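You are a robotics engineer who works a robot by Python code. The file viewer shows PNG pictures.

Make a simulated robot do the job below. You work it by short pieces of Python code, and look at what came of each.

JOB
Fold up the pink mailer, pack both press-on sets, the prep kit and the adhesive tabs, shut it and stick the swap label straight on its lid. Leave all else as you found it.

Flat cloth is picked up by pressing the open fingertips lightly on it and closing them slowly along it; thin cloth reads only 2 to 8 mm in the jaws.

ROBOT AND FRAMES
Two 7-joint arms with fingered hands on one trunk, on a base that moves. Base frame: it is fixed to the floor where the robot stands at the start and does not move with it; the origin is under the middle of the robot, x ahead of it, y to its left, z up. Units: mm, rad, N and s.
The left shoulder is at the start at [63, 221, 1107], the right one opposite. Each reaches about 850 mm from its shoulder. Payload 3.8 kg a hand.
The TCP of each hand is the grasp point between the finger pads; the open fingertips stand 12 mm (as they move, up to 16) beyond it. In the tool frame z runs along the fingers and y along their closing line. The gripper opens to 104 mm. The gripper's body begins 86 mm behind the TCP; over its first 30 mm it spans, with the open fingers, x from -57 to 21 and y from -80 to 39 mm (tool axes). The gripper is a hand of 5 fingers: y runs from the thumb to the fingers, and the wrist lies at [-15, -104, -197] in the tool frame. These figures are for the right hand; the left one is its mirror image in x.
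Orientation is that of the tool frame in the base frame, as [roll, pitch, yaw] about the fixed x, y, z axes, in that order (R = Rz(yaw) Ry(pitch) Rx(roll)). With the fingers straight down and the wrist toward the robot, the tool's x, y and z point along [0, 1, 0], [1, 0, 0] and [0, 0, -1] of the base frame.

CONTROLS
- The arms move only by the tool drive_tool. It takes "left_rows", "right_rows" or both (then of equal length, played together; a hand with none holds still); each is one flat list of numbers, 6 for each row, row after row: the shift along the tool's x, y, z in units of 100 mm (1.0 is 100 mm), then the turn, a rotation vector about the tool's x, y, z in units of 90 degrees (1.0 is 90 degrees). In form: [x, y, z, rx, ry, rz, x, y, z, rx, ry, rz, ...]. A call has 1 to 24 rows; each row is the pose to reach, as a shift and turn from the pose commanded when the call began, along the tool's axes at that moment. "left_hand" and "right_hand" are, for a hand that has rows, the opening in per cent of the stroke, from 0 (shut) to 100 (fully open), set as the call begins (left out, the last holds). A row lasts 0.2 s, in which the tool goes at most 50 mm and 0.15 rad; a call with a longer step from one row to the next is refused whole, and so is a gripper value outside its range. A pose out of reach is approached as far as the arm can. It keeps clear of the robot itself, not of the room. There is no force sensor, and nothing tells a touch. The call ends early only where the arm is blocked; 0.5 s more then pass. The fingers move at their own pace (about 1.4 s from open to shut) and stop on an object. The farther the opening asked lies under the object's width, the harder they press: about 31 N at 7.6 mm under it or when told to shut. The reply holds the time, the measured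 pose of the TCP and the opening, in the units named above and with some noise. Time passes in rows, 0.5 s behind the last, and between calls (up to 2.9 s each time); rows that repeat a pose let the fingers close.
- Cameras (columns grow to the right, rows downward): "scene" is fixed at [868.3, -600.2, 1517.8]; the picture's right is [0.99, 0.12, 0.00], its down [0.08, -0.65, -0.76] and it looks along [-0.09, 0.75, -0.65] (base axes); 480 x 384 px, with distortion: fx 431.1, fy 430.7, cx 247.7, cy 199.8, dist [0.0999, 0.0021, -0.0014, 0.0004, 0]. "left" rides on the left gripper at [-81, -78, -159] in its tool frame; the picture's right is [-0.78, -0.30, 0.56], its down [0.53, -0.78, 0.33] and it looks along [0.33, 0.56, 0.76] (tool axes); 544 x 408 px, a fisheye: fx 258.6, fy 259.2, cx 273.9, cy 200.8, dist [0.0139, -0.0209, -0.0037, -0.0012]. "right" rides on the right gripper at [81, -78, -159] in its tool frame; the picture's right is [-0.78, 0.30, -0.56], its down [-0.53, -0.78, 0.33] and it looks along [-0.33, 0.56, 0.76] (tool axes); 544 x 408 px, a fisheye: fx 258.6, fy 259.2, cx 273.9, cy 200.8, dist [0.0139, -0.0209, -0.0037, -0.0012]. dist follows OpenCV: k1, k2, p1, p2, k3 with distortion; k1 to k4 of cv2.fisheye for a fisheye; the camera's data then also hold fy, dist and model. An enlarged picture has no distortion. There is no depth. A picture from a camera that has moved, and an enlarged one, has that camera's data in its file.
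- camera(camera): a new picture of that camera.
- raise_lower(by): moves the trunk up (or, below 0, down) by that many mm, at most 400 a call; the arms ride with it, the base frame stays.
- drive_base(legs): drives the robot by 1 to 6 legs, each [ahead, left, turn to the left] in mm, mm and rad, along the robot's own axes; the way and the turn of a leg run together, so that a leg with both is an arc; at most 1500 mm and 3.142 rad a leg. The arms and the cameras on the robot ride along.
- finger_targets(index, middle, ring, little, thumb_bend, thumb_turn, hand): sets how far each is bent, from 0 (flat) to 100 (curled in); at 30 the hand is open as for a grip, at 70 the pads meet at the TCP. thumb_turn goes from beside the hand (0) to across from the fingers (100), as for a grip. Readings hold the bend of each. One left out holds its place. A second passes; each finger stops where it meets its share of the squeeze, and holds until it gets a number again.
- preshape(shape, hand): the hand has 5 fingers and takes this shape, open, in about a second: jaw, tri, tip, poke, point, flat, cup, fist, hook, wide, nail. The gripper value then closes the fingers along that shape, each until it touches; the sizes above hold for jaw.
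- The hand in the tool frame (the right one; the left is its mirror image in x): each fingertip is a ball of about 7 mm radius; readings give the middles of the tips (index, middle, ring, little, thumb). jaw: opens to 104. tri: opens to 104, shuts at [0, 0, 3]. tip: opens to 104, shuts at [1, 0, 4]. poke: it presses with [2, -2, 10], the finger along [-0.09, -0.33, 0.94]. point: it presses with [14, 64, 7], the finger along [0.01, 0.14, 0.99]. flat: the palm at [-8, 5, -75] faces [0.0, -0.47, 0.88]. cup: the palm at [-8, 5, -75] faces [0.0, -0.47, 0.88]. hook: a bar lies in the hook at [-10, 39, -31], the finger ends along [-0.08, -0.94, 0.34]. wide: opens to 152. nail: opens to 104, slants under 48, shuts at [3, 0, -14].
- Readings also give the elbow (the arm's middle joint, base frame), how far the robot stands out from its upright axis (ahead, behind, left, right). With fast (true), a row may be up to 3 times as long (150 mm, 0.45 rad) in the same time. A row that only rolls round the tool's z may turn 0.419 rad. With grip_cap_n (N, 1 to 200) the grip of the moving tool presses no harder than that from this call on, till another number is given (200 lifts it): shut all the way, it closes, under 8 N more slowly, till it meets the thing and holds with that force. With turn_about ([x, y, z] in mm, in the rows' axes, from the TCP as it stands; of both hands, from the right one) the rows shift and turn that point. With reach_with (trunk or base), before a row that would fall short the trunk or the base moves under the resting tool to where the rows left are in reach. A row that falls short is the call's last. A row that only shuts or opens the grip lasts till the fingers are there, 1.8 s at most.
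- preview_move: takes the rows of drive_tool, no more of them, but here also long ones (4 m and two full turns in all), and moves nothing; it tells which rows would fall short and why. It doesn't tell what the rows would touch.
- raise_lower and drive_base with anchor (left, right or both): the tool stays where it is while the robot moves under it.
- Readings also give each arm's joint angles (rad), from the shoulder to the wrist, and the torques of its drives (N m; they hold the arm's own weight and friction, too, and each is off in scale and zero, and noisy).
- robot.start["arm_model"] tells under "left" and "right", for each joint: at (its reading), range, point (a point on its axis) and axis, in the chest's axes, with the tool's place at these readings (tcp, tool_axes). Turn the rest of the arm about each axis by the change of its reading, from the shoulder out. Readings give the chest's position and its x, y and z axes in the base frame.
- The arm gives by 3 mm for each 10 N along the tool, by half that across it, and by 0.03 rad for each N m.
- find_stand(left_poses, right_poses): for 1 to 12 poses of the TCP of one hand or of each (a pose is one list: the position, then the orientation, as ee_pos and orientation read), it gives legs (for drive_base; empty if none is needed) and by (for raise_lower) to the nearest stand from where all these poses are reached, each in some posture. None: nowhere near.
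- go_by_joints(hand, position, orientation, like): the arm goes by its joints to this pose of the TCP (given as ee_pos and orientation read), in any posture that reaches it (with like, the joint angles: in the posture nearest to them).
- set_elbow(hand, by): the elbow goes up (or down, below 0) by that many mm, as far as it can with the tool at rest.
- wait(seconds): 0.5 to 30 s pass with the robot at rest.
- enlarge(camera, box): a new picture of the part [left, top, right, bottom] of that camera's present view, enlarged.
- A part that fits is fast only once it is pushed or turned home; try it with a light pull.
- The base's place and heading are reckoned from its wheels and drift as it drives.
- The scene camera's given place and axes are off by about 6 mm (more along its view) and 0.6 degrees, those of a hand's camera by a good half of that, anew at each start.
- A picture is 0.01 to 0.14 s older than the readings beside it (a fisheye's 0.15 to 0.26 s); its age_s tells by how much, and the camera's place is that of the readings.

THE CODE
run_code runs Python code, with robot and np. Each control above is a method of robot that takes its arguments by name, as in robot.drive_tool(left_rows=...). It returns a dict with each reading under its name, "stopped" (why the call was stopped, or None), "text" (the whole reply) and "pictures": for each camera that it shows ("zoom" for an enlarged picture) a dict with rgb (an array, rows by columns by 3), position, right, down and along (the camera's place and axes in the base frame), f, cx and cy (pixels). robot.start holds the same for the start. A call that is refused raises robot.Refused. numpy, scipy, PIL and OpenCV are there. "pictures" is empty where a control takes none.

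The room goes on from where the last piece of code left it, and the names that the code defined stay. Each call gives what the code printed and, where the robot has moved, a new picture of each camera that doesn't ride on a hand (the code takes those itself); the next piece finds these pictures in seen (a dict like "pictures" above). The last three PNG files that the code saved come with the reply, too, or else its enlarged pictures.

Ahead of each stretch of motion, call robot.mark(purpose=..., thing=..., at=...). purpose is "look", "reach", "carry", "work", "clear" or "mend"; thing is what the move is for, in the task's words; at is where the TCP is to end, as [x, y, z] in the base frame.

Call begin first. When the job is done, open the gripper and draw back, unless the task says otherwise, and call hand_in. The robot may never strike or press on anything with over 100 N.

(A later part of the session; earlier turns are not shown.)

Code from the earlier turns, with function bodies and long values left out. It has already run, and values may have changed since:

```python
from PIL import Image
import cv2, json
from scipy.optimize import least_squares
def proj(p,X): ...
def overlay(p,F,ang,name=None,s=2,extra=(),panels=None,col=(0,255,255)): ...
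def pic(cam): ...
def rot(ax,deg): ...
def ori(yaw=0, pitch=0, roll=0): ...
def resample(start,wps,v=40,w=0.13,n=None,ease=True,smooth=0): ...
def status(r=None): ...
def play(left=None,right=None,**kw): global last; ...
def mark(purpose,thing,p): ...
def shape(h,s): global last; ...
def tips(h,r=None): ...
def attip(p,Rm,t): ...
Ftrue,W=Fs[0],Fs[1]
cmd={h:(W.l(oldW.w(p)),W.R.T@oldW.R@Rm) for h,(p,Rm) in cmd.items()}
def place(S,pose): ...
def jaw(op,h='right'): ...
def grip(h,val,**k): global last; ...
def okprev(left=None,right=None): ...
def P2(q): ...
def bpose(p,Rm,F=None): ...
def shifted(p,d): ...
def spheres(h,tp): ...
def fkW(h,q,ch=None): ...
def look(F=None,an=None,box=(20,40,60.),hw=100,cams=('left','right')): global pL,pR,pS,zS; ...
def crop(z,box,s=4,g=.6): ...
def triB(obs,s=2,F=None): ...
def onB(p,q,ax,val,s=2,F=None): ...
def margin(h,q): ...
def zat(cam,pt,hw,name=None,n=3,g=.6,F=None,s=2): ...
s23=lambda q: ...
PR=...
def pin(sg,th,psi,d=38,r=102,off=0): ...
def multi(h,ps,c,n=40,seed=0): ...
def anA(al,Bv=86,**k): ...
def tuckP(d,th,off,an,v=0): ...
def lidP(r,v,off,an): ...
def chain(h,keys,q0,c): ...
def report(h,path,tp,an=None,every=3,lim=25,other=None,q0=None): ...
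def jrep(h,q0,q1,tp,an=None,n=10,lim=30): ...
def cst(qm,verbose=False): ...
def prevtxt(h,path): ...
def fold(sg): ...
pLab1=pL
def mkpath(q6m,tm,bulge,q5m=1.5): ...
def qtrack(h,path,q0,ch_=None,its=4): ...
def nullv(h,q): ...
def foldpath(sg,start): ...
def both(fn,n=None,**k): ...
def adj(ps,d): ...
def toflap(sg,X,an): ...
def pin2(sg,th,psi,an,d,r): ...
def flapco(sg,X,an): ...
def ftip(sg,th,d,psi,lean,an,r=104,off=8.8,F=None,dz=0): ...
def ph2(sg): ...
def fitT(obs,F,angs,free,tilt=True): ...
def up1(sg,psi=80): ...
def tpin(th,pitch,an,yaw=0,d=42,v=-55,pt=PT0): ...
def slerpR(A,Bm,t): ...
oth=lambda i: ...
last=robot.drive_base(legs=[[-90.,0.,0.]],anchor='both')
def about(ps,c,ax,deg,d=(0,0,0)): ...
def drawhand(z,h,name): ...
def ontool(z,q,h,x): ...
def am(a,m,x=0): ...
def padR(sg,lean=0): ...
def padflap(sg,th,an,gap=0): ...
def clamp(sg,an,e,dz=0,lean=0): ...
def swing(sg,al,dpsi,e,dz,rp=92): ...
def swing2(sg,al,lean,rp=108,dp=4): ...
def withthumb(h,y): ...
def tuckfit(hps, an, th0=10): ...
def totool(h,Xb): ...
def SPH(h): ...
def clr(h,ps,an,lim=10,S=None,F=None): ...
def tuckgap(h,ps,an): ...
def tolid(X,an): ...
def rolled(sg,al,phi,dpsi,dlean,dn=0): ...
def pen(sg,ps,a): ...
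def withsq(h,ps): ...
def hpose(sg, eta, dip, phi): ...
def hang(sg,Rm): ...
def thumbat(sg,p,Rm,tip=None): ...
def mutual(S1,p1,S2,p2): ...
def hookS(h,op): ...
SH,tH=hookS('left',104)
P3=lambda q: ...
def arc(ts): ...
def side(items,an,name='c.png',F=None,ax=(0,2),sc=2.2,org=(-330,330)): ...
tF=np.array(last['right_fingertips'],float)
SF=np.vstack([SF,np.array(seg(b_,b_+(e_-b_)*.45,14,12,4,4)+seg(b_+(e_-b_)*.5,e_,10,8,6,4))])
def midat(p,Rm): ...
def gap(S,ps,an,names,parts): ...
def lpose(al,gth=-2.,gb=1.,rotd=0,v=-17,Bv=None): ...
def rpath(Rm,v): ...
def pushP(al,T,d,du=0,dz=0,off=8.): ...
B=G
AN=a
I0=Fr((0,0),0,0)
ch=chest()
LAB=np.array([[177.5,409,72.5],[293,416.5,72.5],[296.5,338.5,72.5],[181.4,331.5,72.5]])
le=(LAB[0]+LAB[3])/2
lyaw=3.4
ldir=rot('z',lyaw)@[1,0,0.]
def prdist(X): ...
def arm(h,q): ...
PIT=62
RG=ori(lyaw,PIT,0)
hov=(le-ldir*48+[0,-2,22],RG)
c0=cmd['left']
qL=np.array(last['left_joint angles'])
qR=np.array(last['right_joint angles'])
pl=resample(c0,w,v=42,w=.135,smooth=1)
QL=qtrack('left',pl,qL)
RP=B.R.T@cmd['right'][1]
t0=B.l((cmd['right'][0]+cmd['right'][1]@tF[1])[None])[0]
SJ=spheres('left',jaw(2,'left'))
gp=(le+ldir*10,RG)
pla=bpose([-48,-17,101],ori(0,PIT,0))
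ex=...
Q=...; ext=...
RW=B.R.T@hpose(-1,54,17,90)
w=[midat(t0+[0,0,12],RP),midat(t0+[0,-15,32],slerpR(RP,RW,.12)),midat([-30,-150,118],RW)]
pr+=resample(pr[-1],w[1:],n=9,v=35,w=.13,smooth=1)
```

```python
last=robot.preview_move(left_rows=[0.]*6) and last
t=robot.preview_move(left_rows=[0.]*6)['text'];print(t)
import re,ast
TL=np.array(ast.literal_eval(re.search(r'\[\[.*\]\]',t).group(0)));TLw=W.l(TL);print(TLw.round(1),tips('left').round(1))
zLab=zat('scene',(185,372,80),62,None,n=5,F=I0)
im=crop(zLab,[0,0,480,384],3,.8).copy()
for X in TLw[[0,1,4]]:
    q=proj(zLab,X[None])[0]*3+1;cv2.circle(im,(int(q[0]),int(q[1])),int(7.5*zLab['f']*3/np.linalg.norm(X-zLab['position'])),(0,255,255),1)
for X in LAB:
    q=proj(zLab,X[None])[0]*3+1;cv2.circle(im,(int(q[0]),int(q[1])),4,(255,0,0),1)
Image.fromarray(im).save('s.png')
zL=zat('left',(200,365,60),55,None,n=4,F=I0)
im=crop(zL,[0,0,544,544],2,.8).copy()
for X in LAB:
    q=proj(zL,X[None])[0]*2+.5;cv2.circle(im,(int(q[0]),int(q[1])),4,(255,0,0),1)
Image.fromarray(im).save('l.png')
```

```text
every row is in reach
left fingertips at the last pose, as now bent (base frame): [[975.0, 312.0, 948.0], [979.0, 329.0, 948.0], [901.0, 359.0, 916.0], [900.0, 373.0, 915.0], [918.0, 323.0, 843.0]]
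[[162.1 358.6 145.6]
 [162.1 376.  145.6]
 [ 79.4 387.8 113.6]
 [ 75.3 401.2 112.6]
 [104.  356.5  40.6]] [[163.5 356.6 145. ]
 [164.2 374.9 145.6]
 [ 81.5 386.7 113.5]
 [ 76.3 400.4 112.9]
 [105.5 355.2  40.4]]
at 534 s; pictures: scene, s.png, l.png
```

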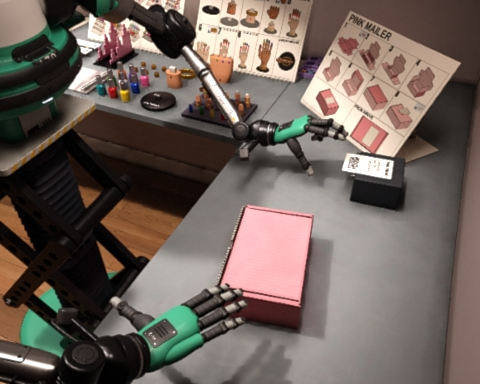

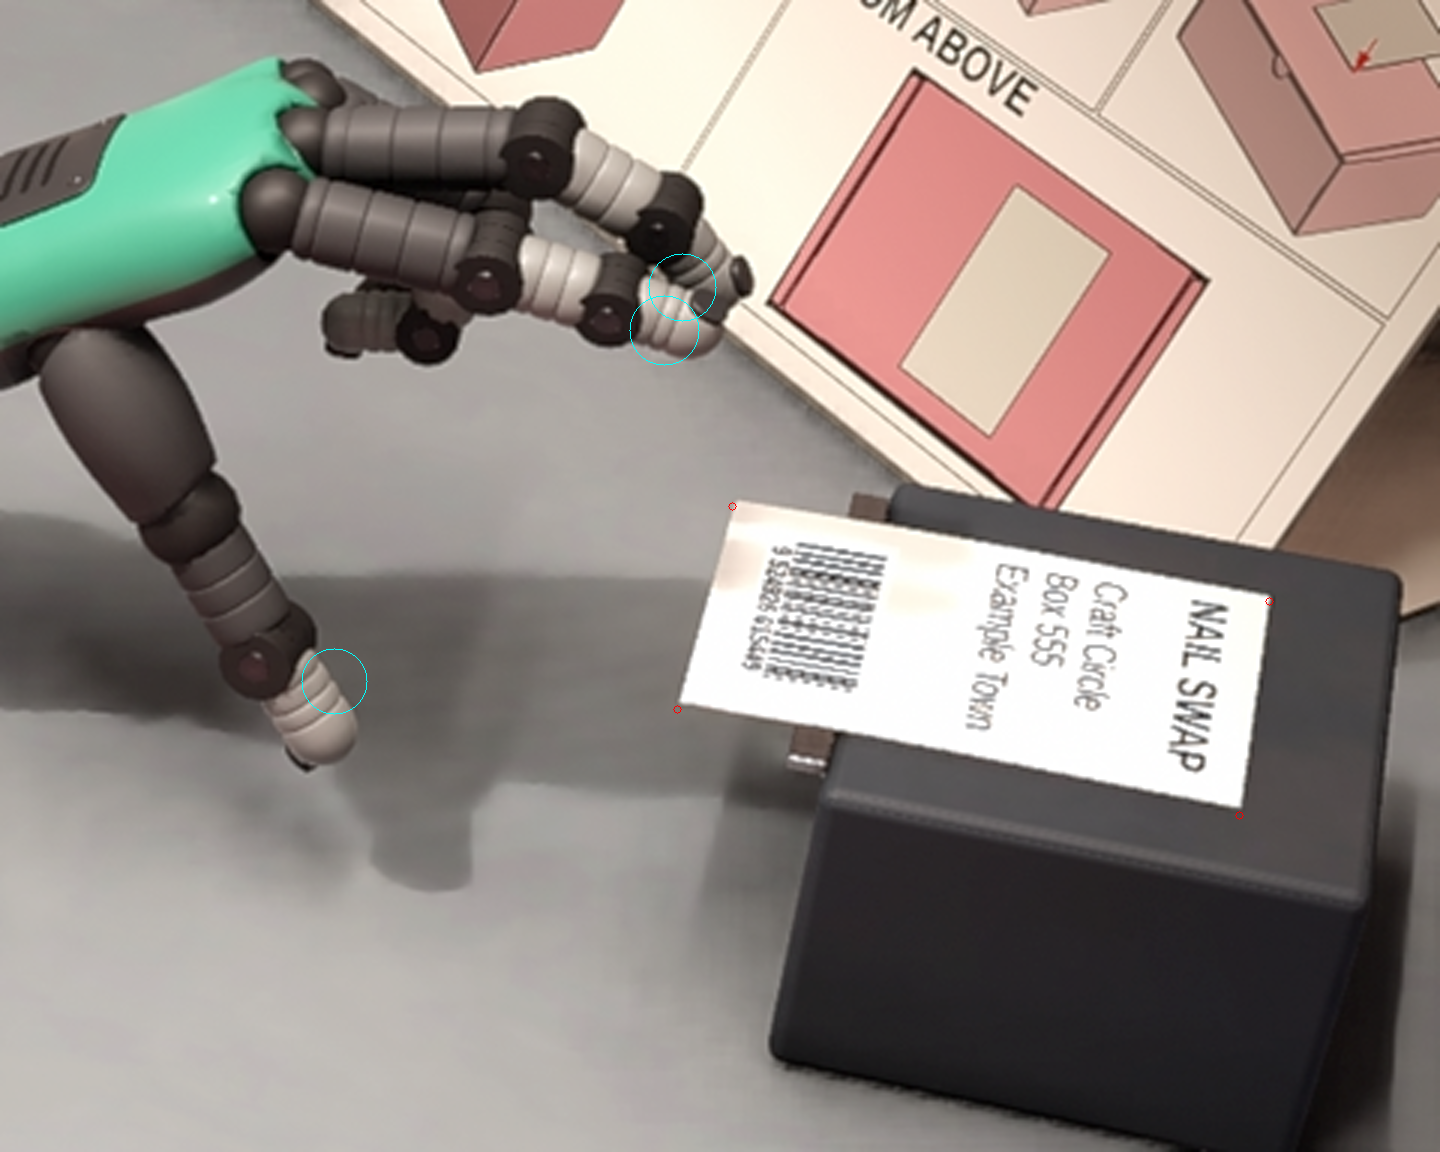

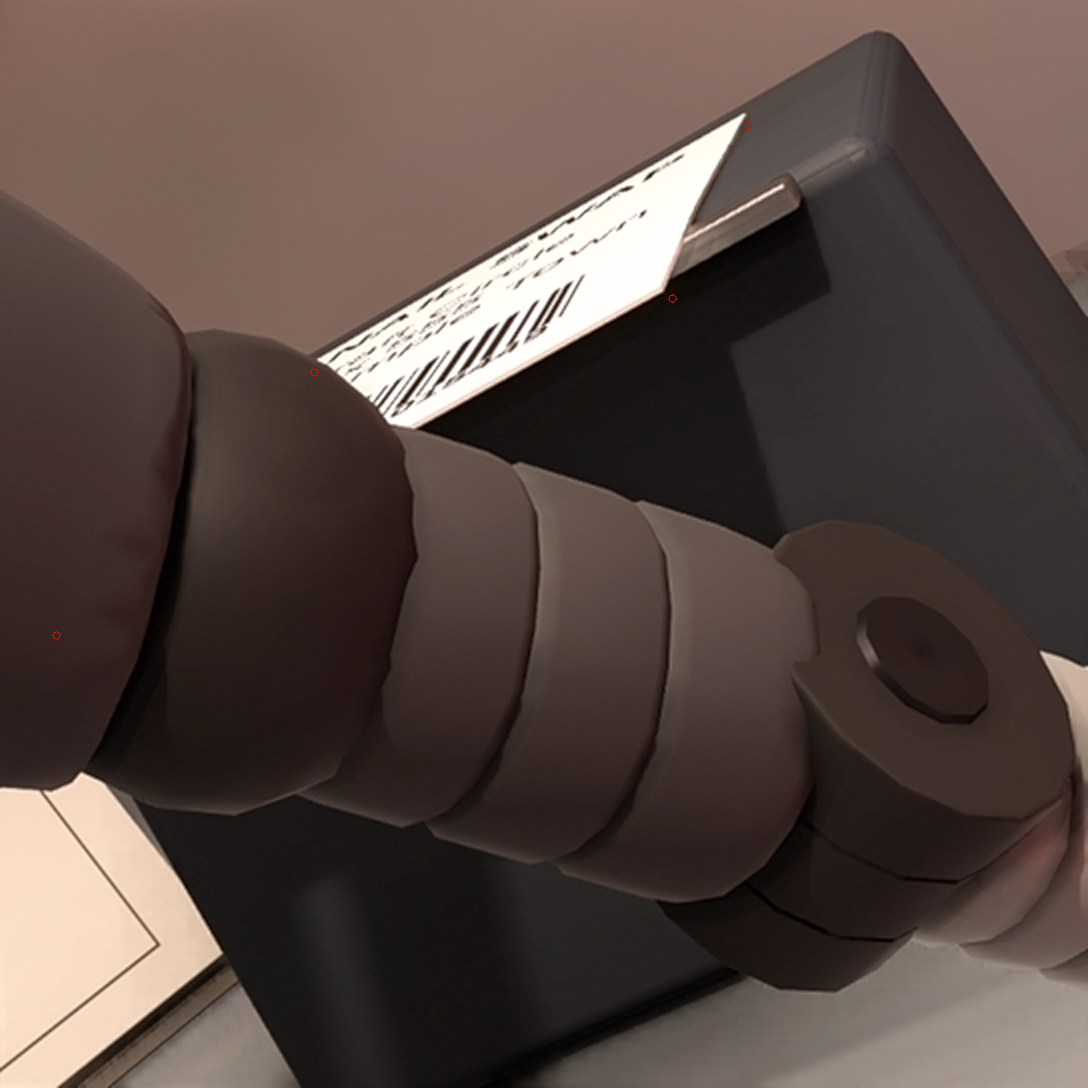

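```python
def labC(x):
    return np.array([[-59,39,0],[59,39,0],[59,-39,0],[-59,-39,0.]])*[x[4]/118,1,1]@rot('z',x[3]).T+x[:3]
ob=[(zL,3,P2((664,287))),(zL,2,P2((744,114))),(pLab1,0,P2((20,366))),(pLab1,1,P2((153,267))),(pLab1,2,P2((250,359))),(zLab,0,P3((737,500))),(zLab,1,P3((1271,594))),(zLab,2,P3((1241,808))),(zLab,3,P3((680,704)))]
def rf(x):
    C=labC(x);o=[]
    for p,i,q in ob:
        X=C[i]+(x[5:8] if p is zLab else 0);o+=list((proj(p,X[None])[0]-q)*np.linalg.norm(X-p['position'])/p['f'])
    return np.r_[o,x[5:8]*.05]
so=least_squares(rf,[237,374,73,3.4,117,0,0,0]);print(so.x.round(1),np.linalg.norm(so.fun[:-3].reshape(-1,2),axis=1).round(1));print(labC(so.x).round(1))
print('bar right front top',triB([(zL,(783,178)),(shifted(zLab,-so.x[5:8]*0),np.array((789,762))*2/3)],2,I0))
for q,X in (((690,325),TLw[0]),((720,285),TLw[1])): print(onB(zLab,q,2,X[2],3,I0)-X)
```

```text
[2.343e+02 3.704e+02 7.400e+01 3.000e+00 1.150e+02 3.000e+00 3.700e+00
 2.000e-01] [2.5 3.5 3.  2.6 1.1 0.5 0.6 0.6 0.6]
[[174.9 406.4  74. ]
 [289.7 412.3  74. ]
 [293.7 334.4  74. ]
 [178.9 328.5  74. ]]
bar right front top (array([207. , 320.8,  74.1]), array([0.4, 0.4]))
[ 4.54032109  4.13204176 -0.01198332]
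[ 7.15496218  3.86800117 -0.01198332]
at 534 s; pictures: none, as the robot has not moved
```

```python
le=np.array([175.,367.3,74.]);lyaw=3.2;ldir=rot('z',lyaw)@[1,0,0.]
PIT=66;RG=ori(lyaw,PIT,0)
gp=attip(le+ldir*12.5,RG,[0,0,3.5])
pl=resample(cmd['left'],[adj(gp,-ldir*26+[0,0,2]),gp],n=6,smooth=1)
print(gp[0],qtrack('left',pl,last['left_joint angles'])[-1].round(2),clr('left',gp,AN,60,spheres('left',jaw(30,'left'))))
mark('reach','swap label',gp[0])
if okprev(pl): play(pl,left_hand=24/1.04)
status();print(last['left_bend'],last['left_fingertips'],tips('left').round(1).tolist())
def labshot(c=(205,370,74),hw=45):
    global zLab,zL
    zLab=zat('scene',c,hw,'s.png',n=3,g=.8,s=3,F=I0);zL=zat('left',c,70,'l.png',n=2,g=.7,s=2,F=I0)
labshot()
```

```text
[184.28808597 367.81928462  75.42357825] [ 0.61  0.71 -1.12  1.09 -1.61 -0.88  2.69] table/wri:26 table/thu:43 table/cam:44
left pos [184.2 369.2  75.1] err [-0.1  1.4 -0.3] roterr [0.1 0.  0.1] open 24.2 q [ 0.61  0.7  -1.11  1.08 -1.61 -0.88  2.7 ]
right pos [  46.9 -203.3   59.6] err [0.3 1.5 1.6] roterr [-0.   0.1  0.2] open 164.5 q [ 0.8   1.1  -1.19  1.39  2.52 -0.74 -1.62]
t 536.2 stopped None
[61.0, 60.0, 95.0, 96.0, 60.0, 100.0] [[-8.9, 17.9, 3.3], [8.7, 21.0, 3.7], [25.1, -7.2, -55.0], [37.4, -9.0, -61.9], [0.0, -19.8, 3.4]] [[195.0, 360.9, 90.1], [195.6, 378.6, 92.8], [129.7, 391.2, 90.9], [122.0, 403.0, 92.1], [179.3, 368.9, 55.6]]
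at 536 s; pictures: scene, s.png, l.png
```

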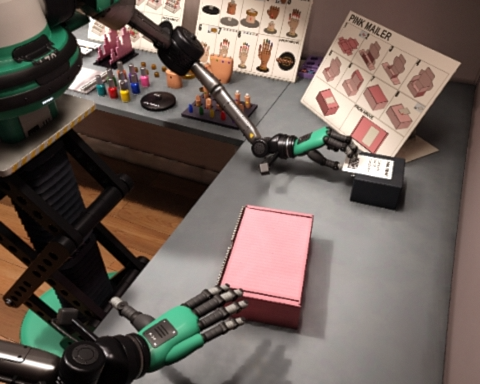

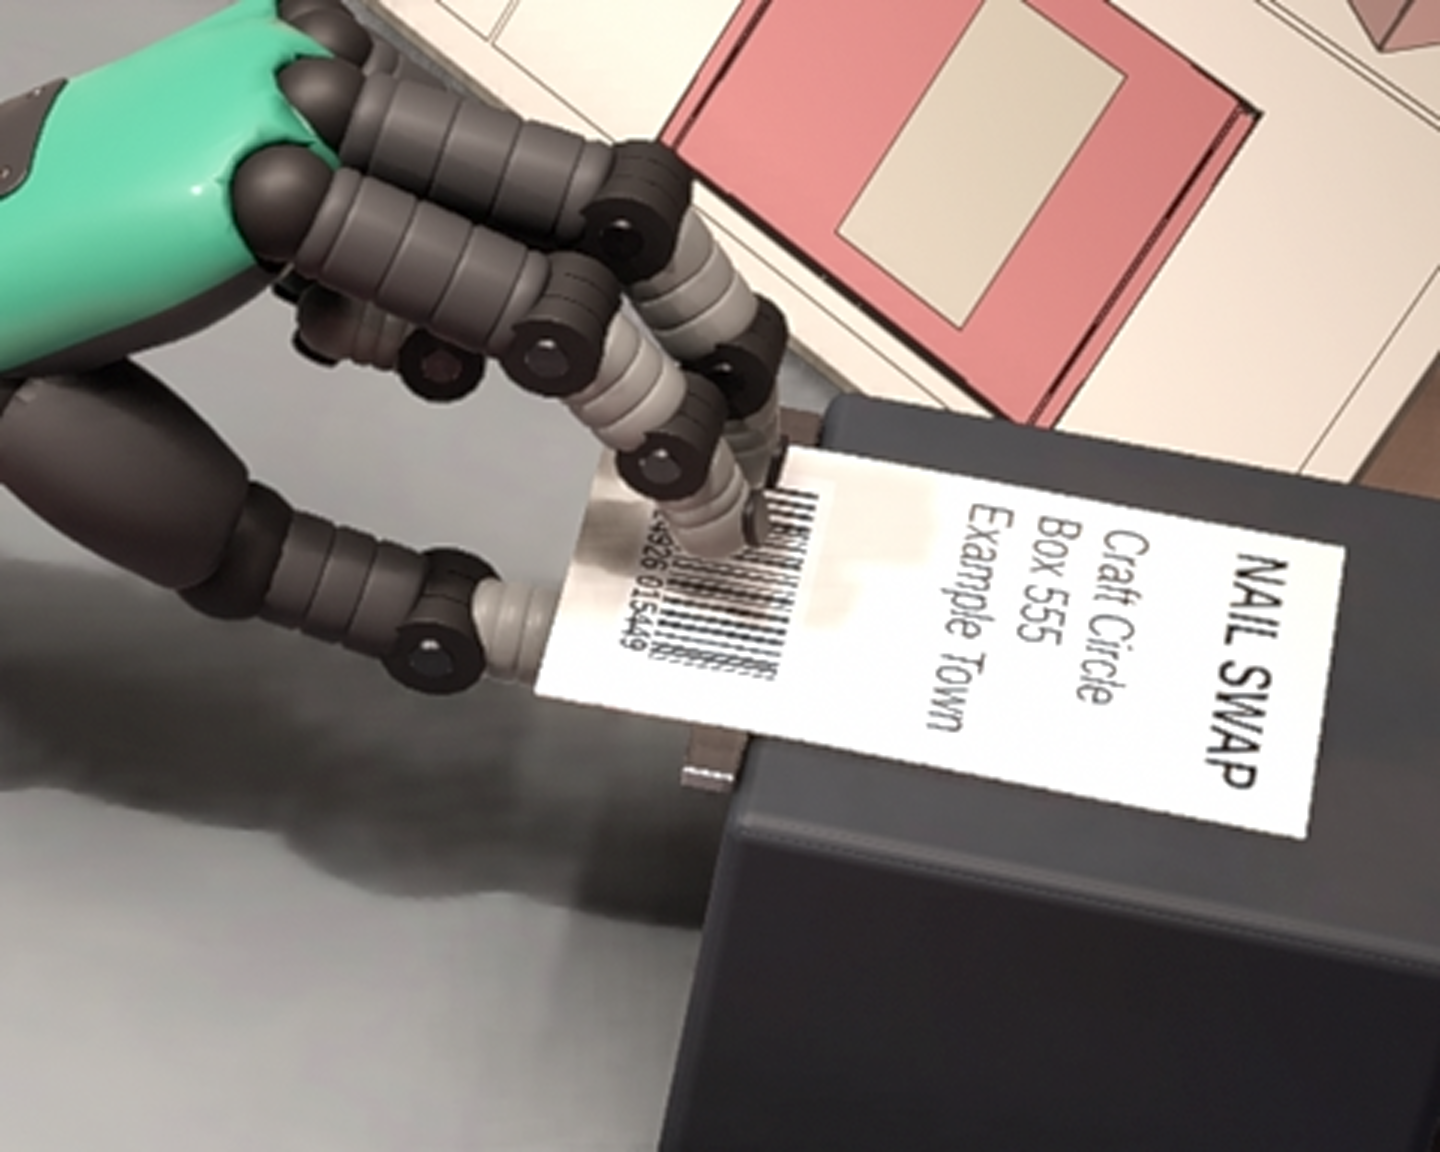

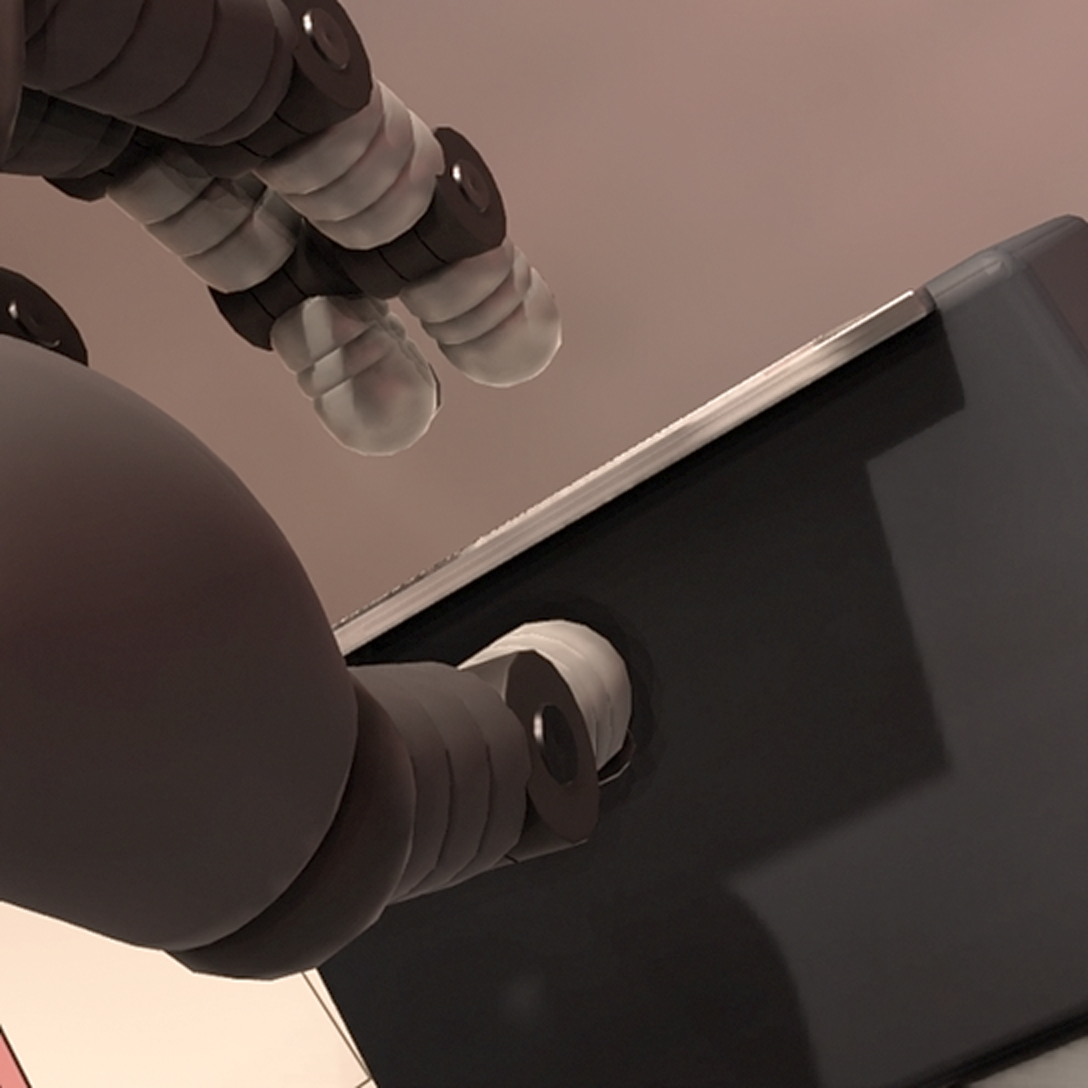

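```python
print(onB(zLab,(716,522),2,90,3,I0),onB(zLab,(535,693),2,74,3,I0))
mark('reach','swap label',gp[0])
grip('left',0,grip_cap_n=10)
status();print(last['left_bend'],tips('left').round(1).tolist())
labshot()
```

```text
[200.9 363.7  90. ] [181.8 332.2  74. ]
left opening 0.1 [[-9.2, 5.6, 4.8], [7.2, 6.8, 4.3], [24.8, -6.6, -56.4], [36.9, -8.4, -62.6], [0.8, -6.9, 2.7]] 537.5
left pos [184.2 369.2  75.5] err [-0.1  1.4  0.1] roterr [-0.   0.1  0.1] open 0.1 q [ 0.6   0.7  -1.11  1.08 -1.61 -0.88  2.7 ]
right pos [  46.7 -203.3   59.6] err [0.1 1.4 1.6] roterr [-0.   0.1  0.2] open 164.5 q [ 0.8   1.1  -1.19  1.39  2.52 -0.74 -1.62]
t 537.5 stopped None
[69.0, 70.0, 96.0, 97.0, 70.0, 100.0] [[191.4, 360.4, 78.7], [190.5, 376.8, 80.0], [128.7, 390.8, 92.5], [121.6, 402.5, 93.4], [183.8, 370.0, 68.1]]
at 537 s; pictures: scene, s.png, l.png
```

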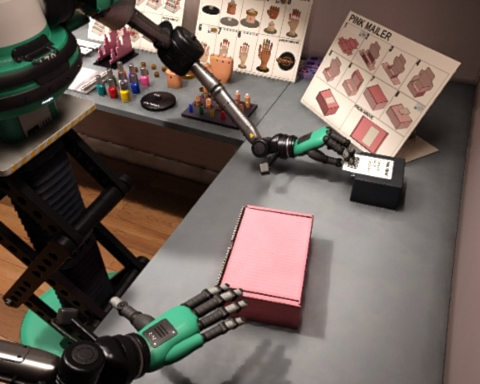

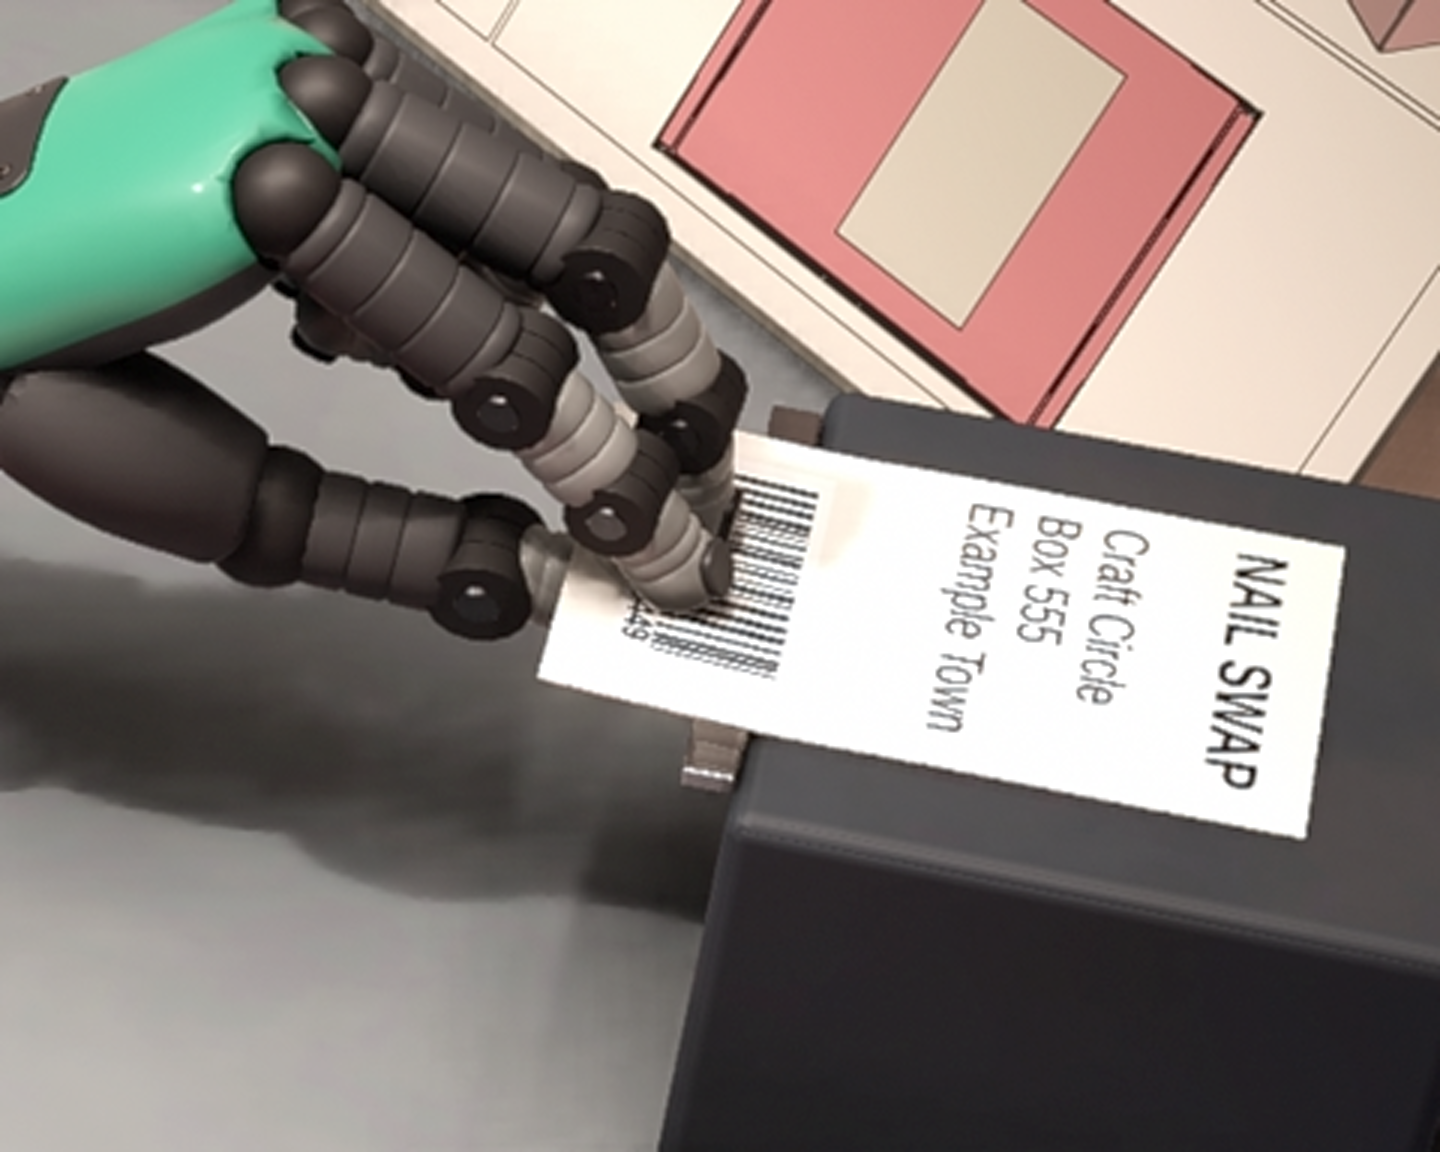

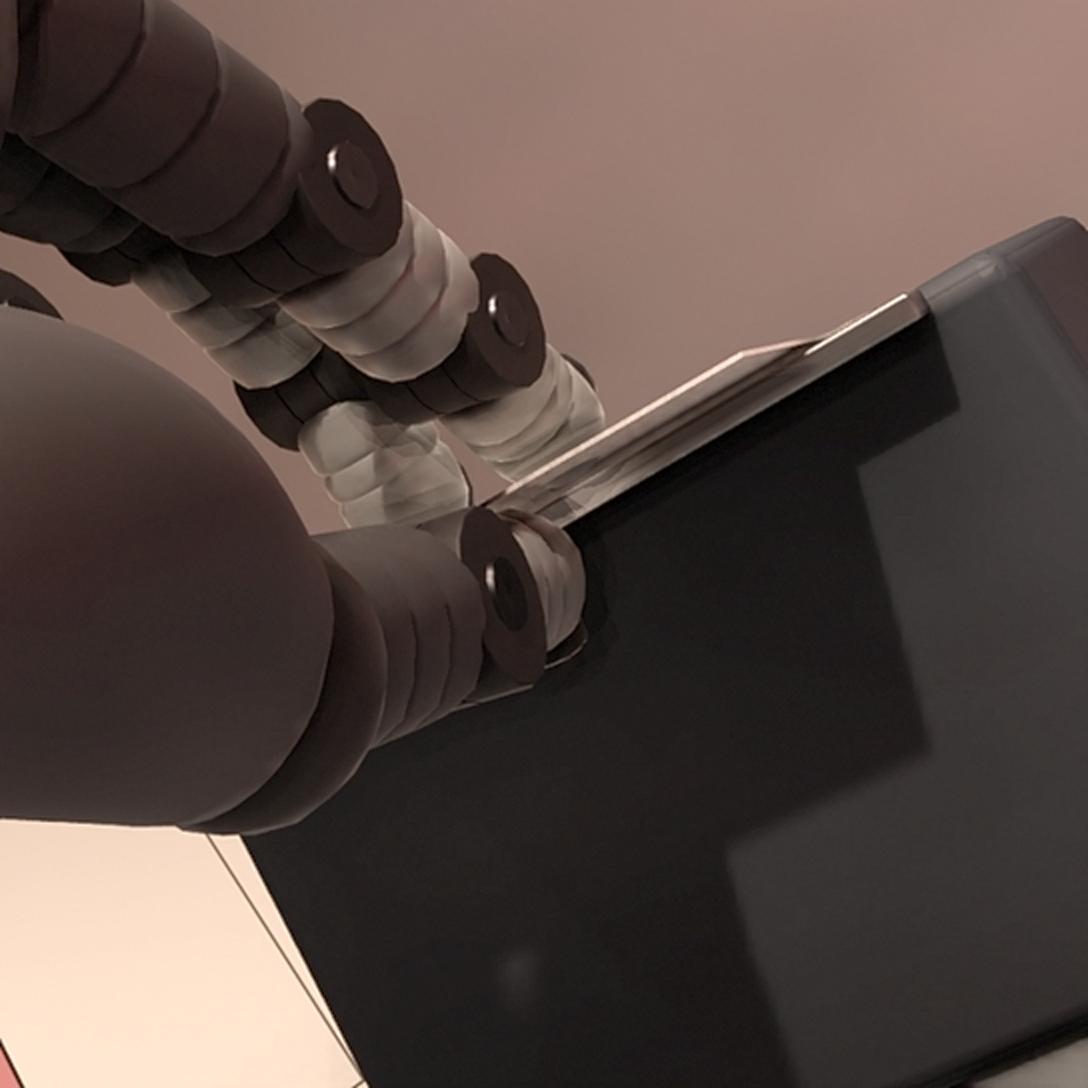

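```python
pc=le+ldir*12.5
def peel(h,pit,k=.5): return attip(pc+ldir*h*k+[0,0,h],ori(lyaw,pit,0),[0,0,3.5])
pl=resample(cmd['left'],[peel(12,63,.35),peel(40,55,.48)],n=5)
mark('carry','swap label',peel(100,50)[0])
if okprev(pl): play(pl)
status();print(last['left_bend'],tips('left').round(1).tolist())
labshot((225,370,90),52)
```

```text
left pos [203.8 369.4 115.5] err [ 0.   0.5 -0.5] roterr [-0.1  0.   0.3] open 0.1 q [ 0.63  0.82 -0.99  1.32 -1.23 -0.59  2.31]
right pos [  46.8 -203.2   59.6] err [0.2 1.6 1.6] roterr [-0.   0.1  0.2] open 164.5 q [ 0.8   1.1  -1.19  1.39  2.52 -0.74 -1.62]
t 538.9 stopped None
[70.0, 70.0, 100.0, 100.0, 70.0, 100.0] [[210.5, 362.0, 118.2], [209.1, 378.3, 118.5], [146.1, 391.7, 149.0], [140.2, 403.5, 151.0], [202.3, 369.4, 110.1]]
at 539 s; pictures: scene, s.png, l.png
```

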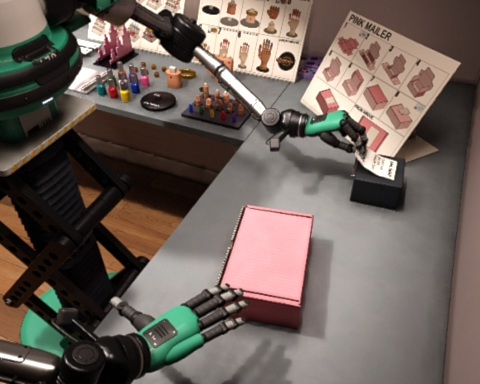

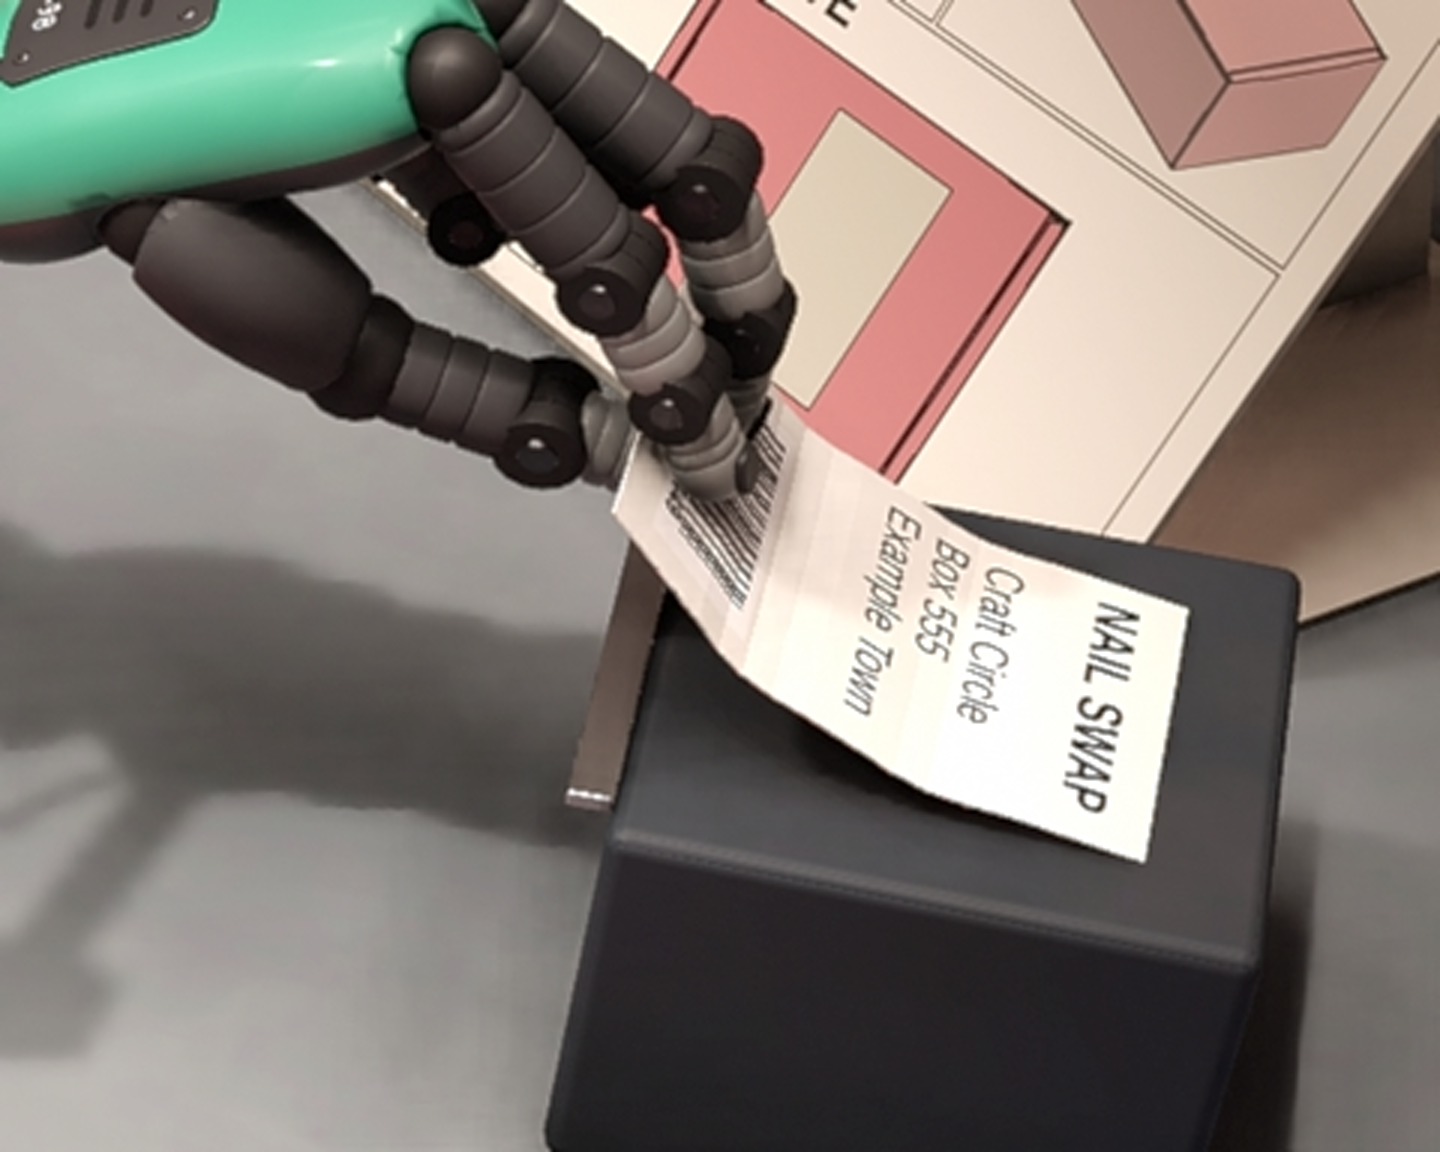

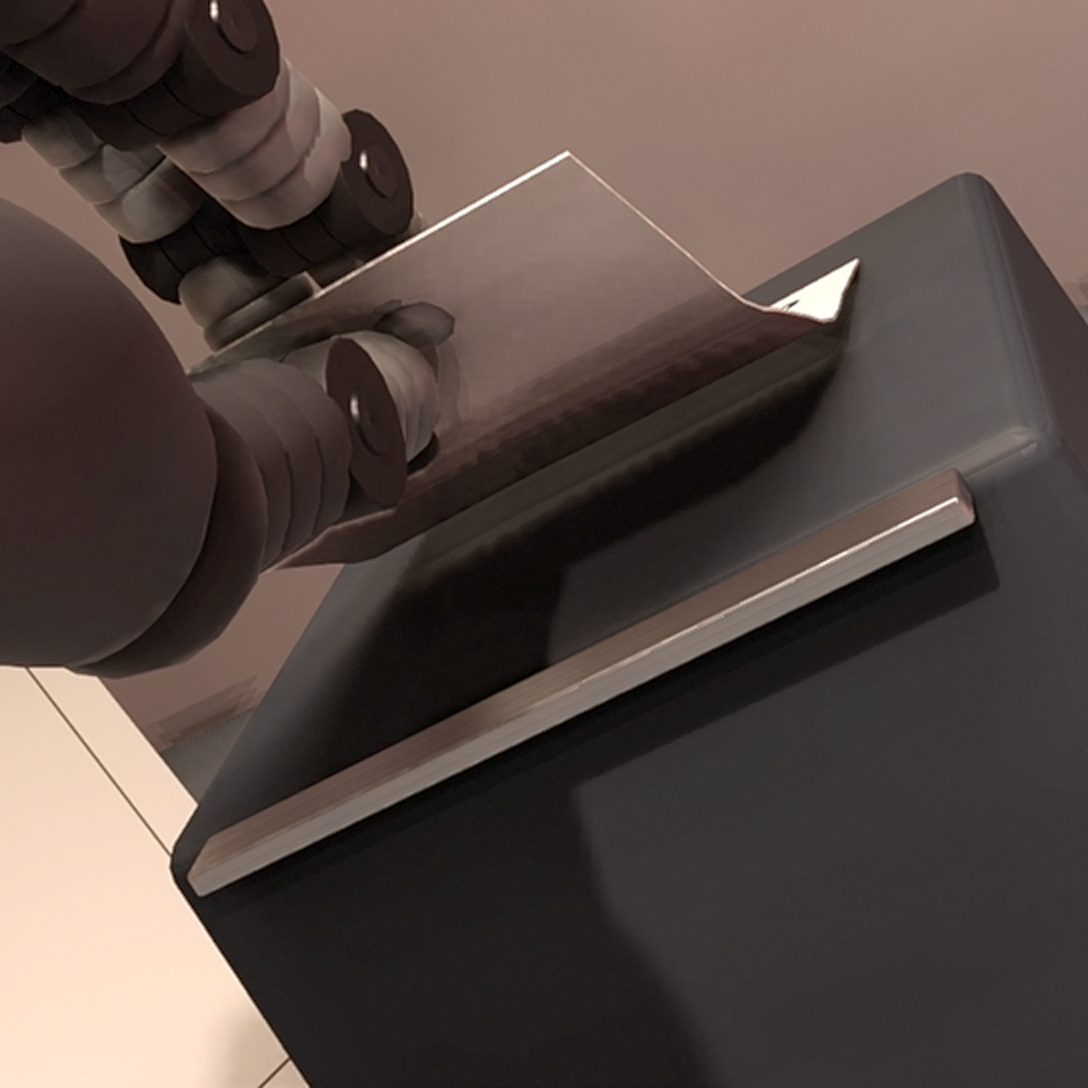

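```python
RH=B.R@ori(0,60,0)
hv=attip(B.w(np.array([-35,-17,178.])),RH,[0,0,3.5])
w=[peel(85,56,.22),(np.array([178,335,190.]),ori(lyaw,58,0)),(np.array([110,150,192.]),slerpR(ori(lyaw,58,0),RH,.7)),hv]
pl=resample(cmd['left'],w,v=36,smooth=2)
Q=qtrack('left',pl,last['left_joint angles']);print(len(pl),Q[-1].round(2),min(margin('left',q) for q in Q).round(2),[p[0].round().tolist() for p in pl], round(mutual(SJ,hv,SF,cmd['right'])))
mark('carry','swap label',hv[0])
if okprev(pl): play(pl)
status();print(last['left_bend'],last['left_fingertips'],B.l(tips('left')).round(1).tolist())
zS=zat('scene',(0,0,105),72,'s.png',n=4,g=.9,s=3)
pL=pic('left');overlay(pL,B,AN,'l.png',2)
zR=zat('right',(0,-10,115),75,'r.png',n=3,g=.8,s=2)
```

```text
14 [ 0.56  0.14 -1.24  1.6  -1.16 -1.37  1.53] 0.55 [[201.0, 366.0, 139.0], [194.0, 356.0, 161.0], [183.0, 337.0, 179.0], [170.0, 310.0, 188.0], [157.0, 279.0, 190.0], [146.0, 247.0, 191.0], [134.0, 215.0, 191.0], [122.0, 182.0, 191.0], [111.0, 150.0, 191.0], [101.0, 117.0, 189.0], [91.0, 84.0, 187.0], [82.0, 53.0, 184.0], [74.0, 24.0, 182.0], [67.0, 1.0, 180.0]] 96
left pos [6.730e+01 1.000e-01 1.782e+02] err [ 0.3 -0.6 -1.5] roterr [ 0.2  0.1 -0.2] open 0.1 q [ 0.57  0.15 -1.26  1.6  -1.14 -1.37  1.54]
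right pos [  47.1 -203.7   60.8] err [0.5 1.  2.8] roterr [-0.   0.1  0.2] open 164.5 q [ 0.81  1.1  -1.19  1.39  2.52 -0.74 -1.62]
t 542.5 stopped None
[70.0, 70.0, 100.0, 100.0, 70.0, 100.0] [[-7.8, 5.8, 3.6], [8.6, 5.8, 3.1], [25.2, -3.4, -65.7], [37.8, -6.1, -70.7], [0.5, -5.2, 3.7]] [[-31.9, -25.5, 181.4], [-32.2, -9.1, 181.7], [-96.3, 7.6, 208.2], [-102.0, 20.2, 208.4], [-37.2, -17.2, 171.9]]
at 543 s; pictures: scene, s.png, l.png, r.png
```

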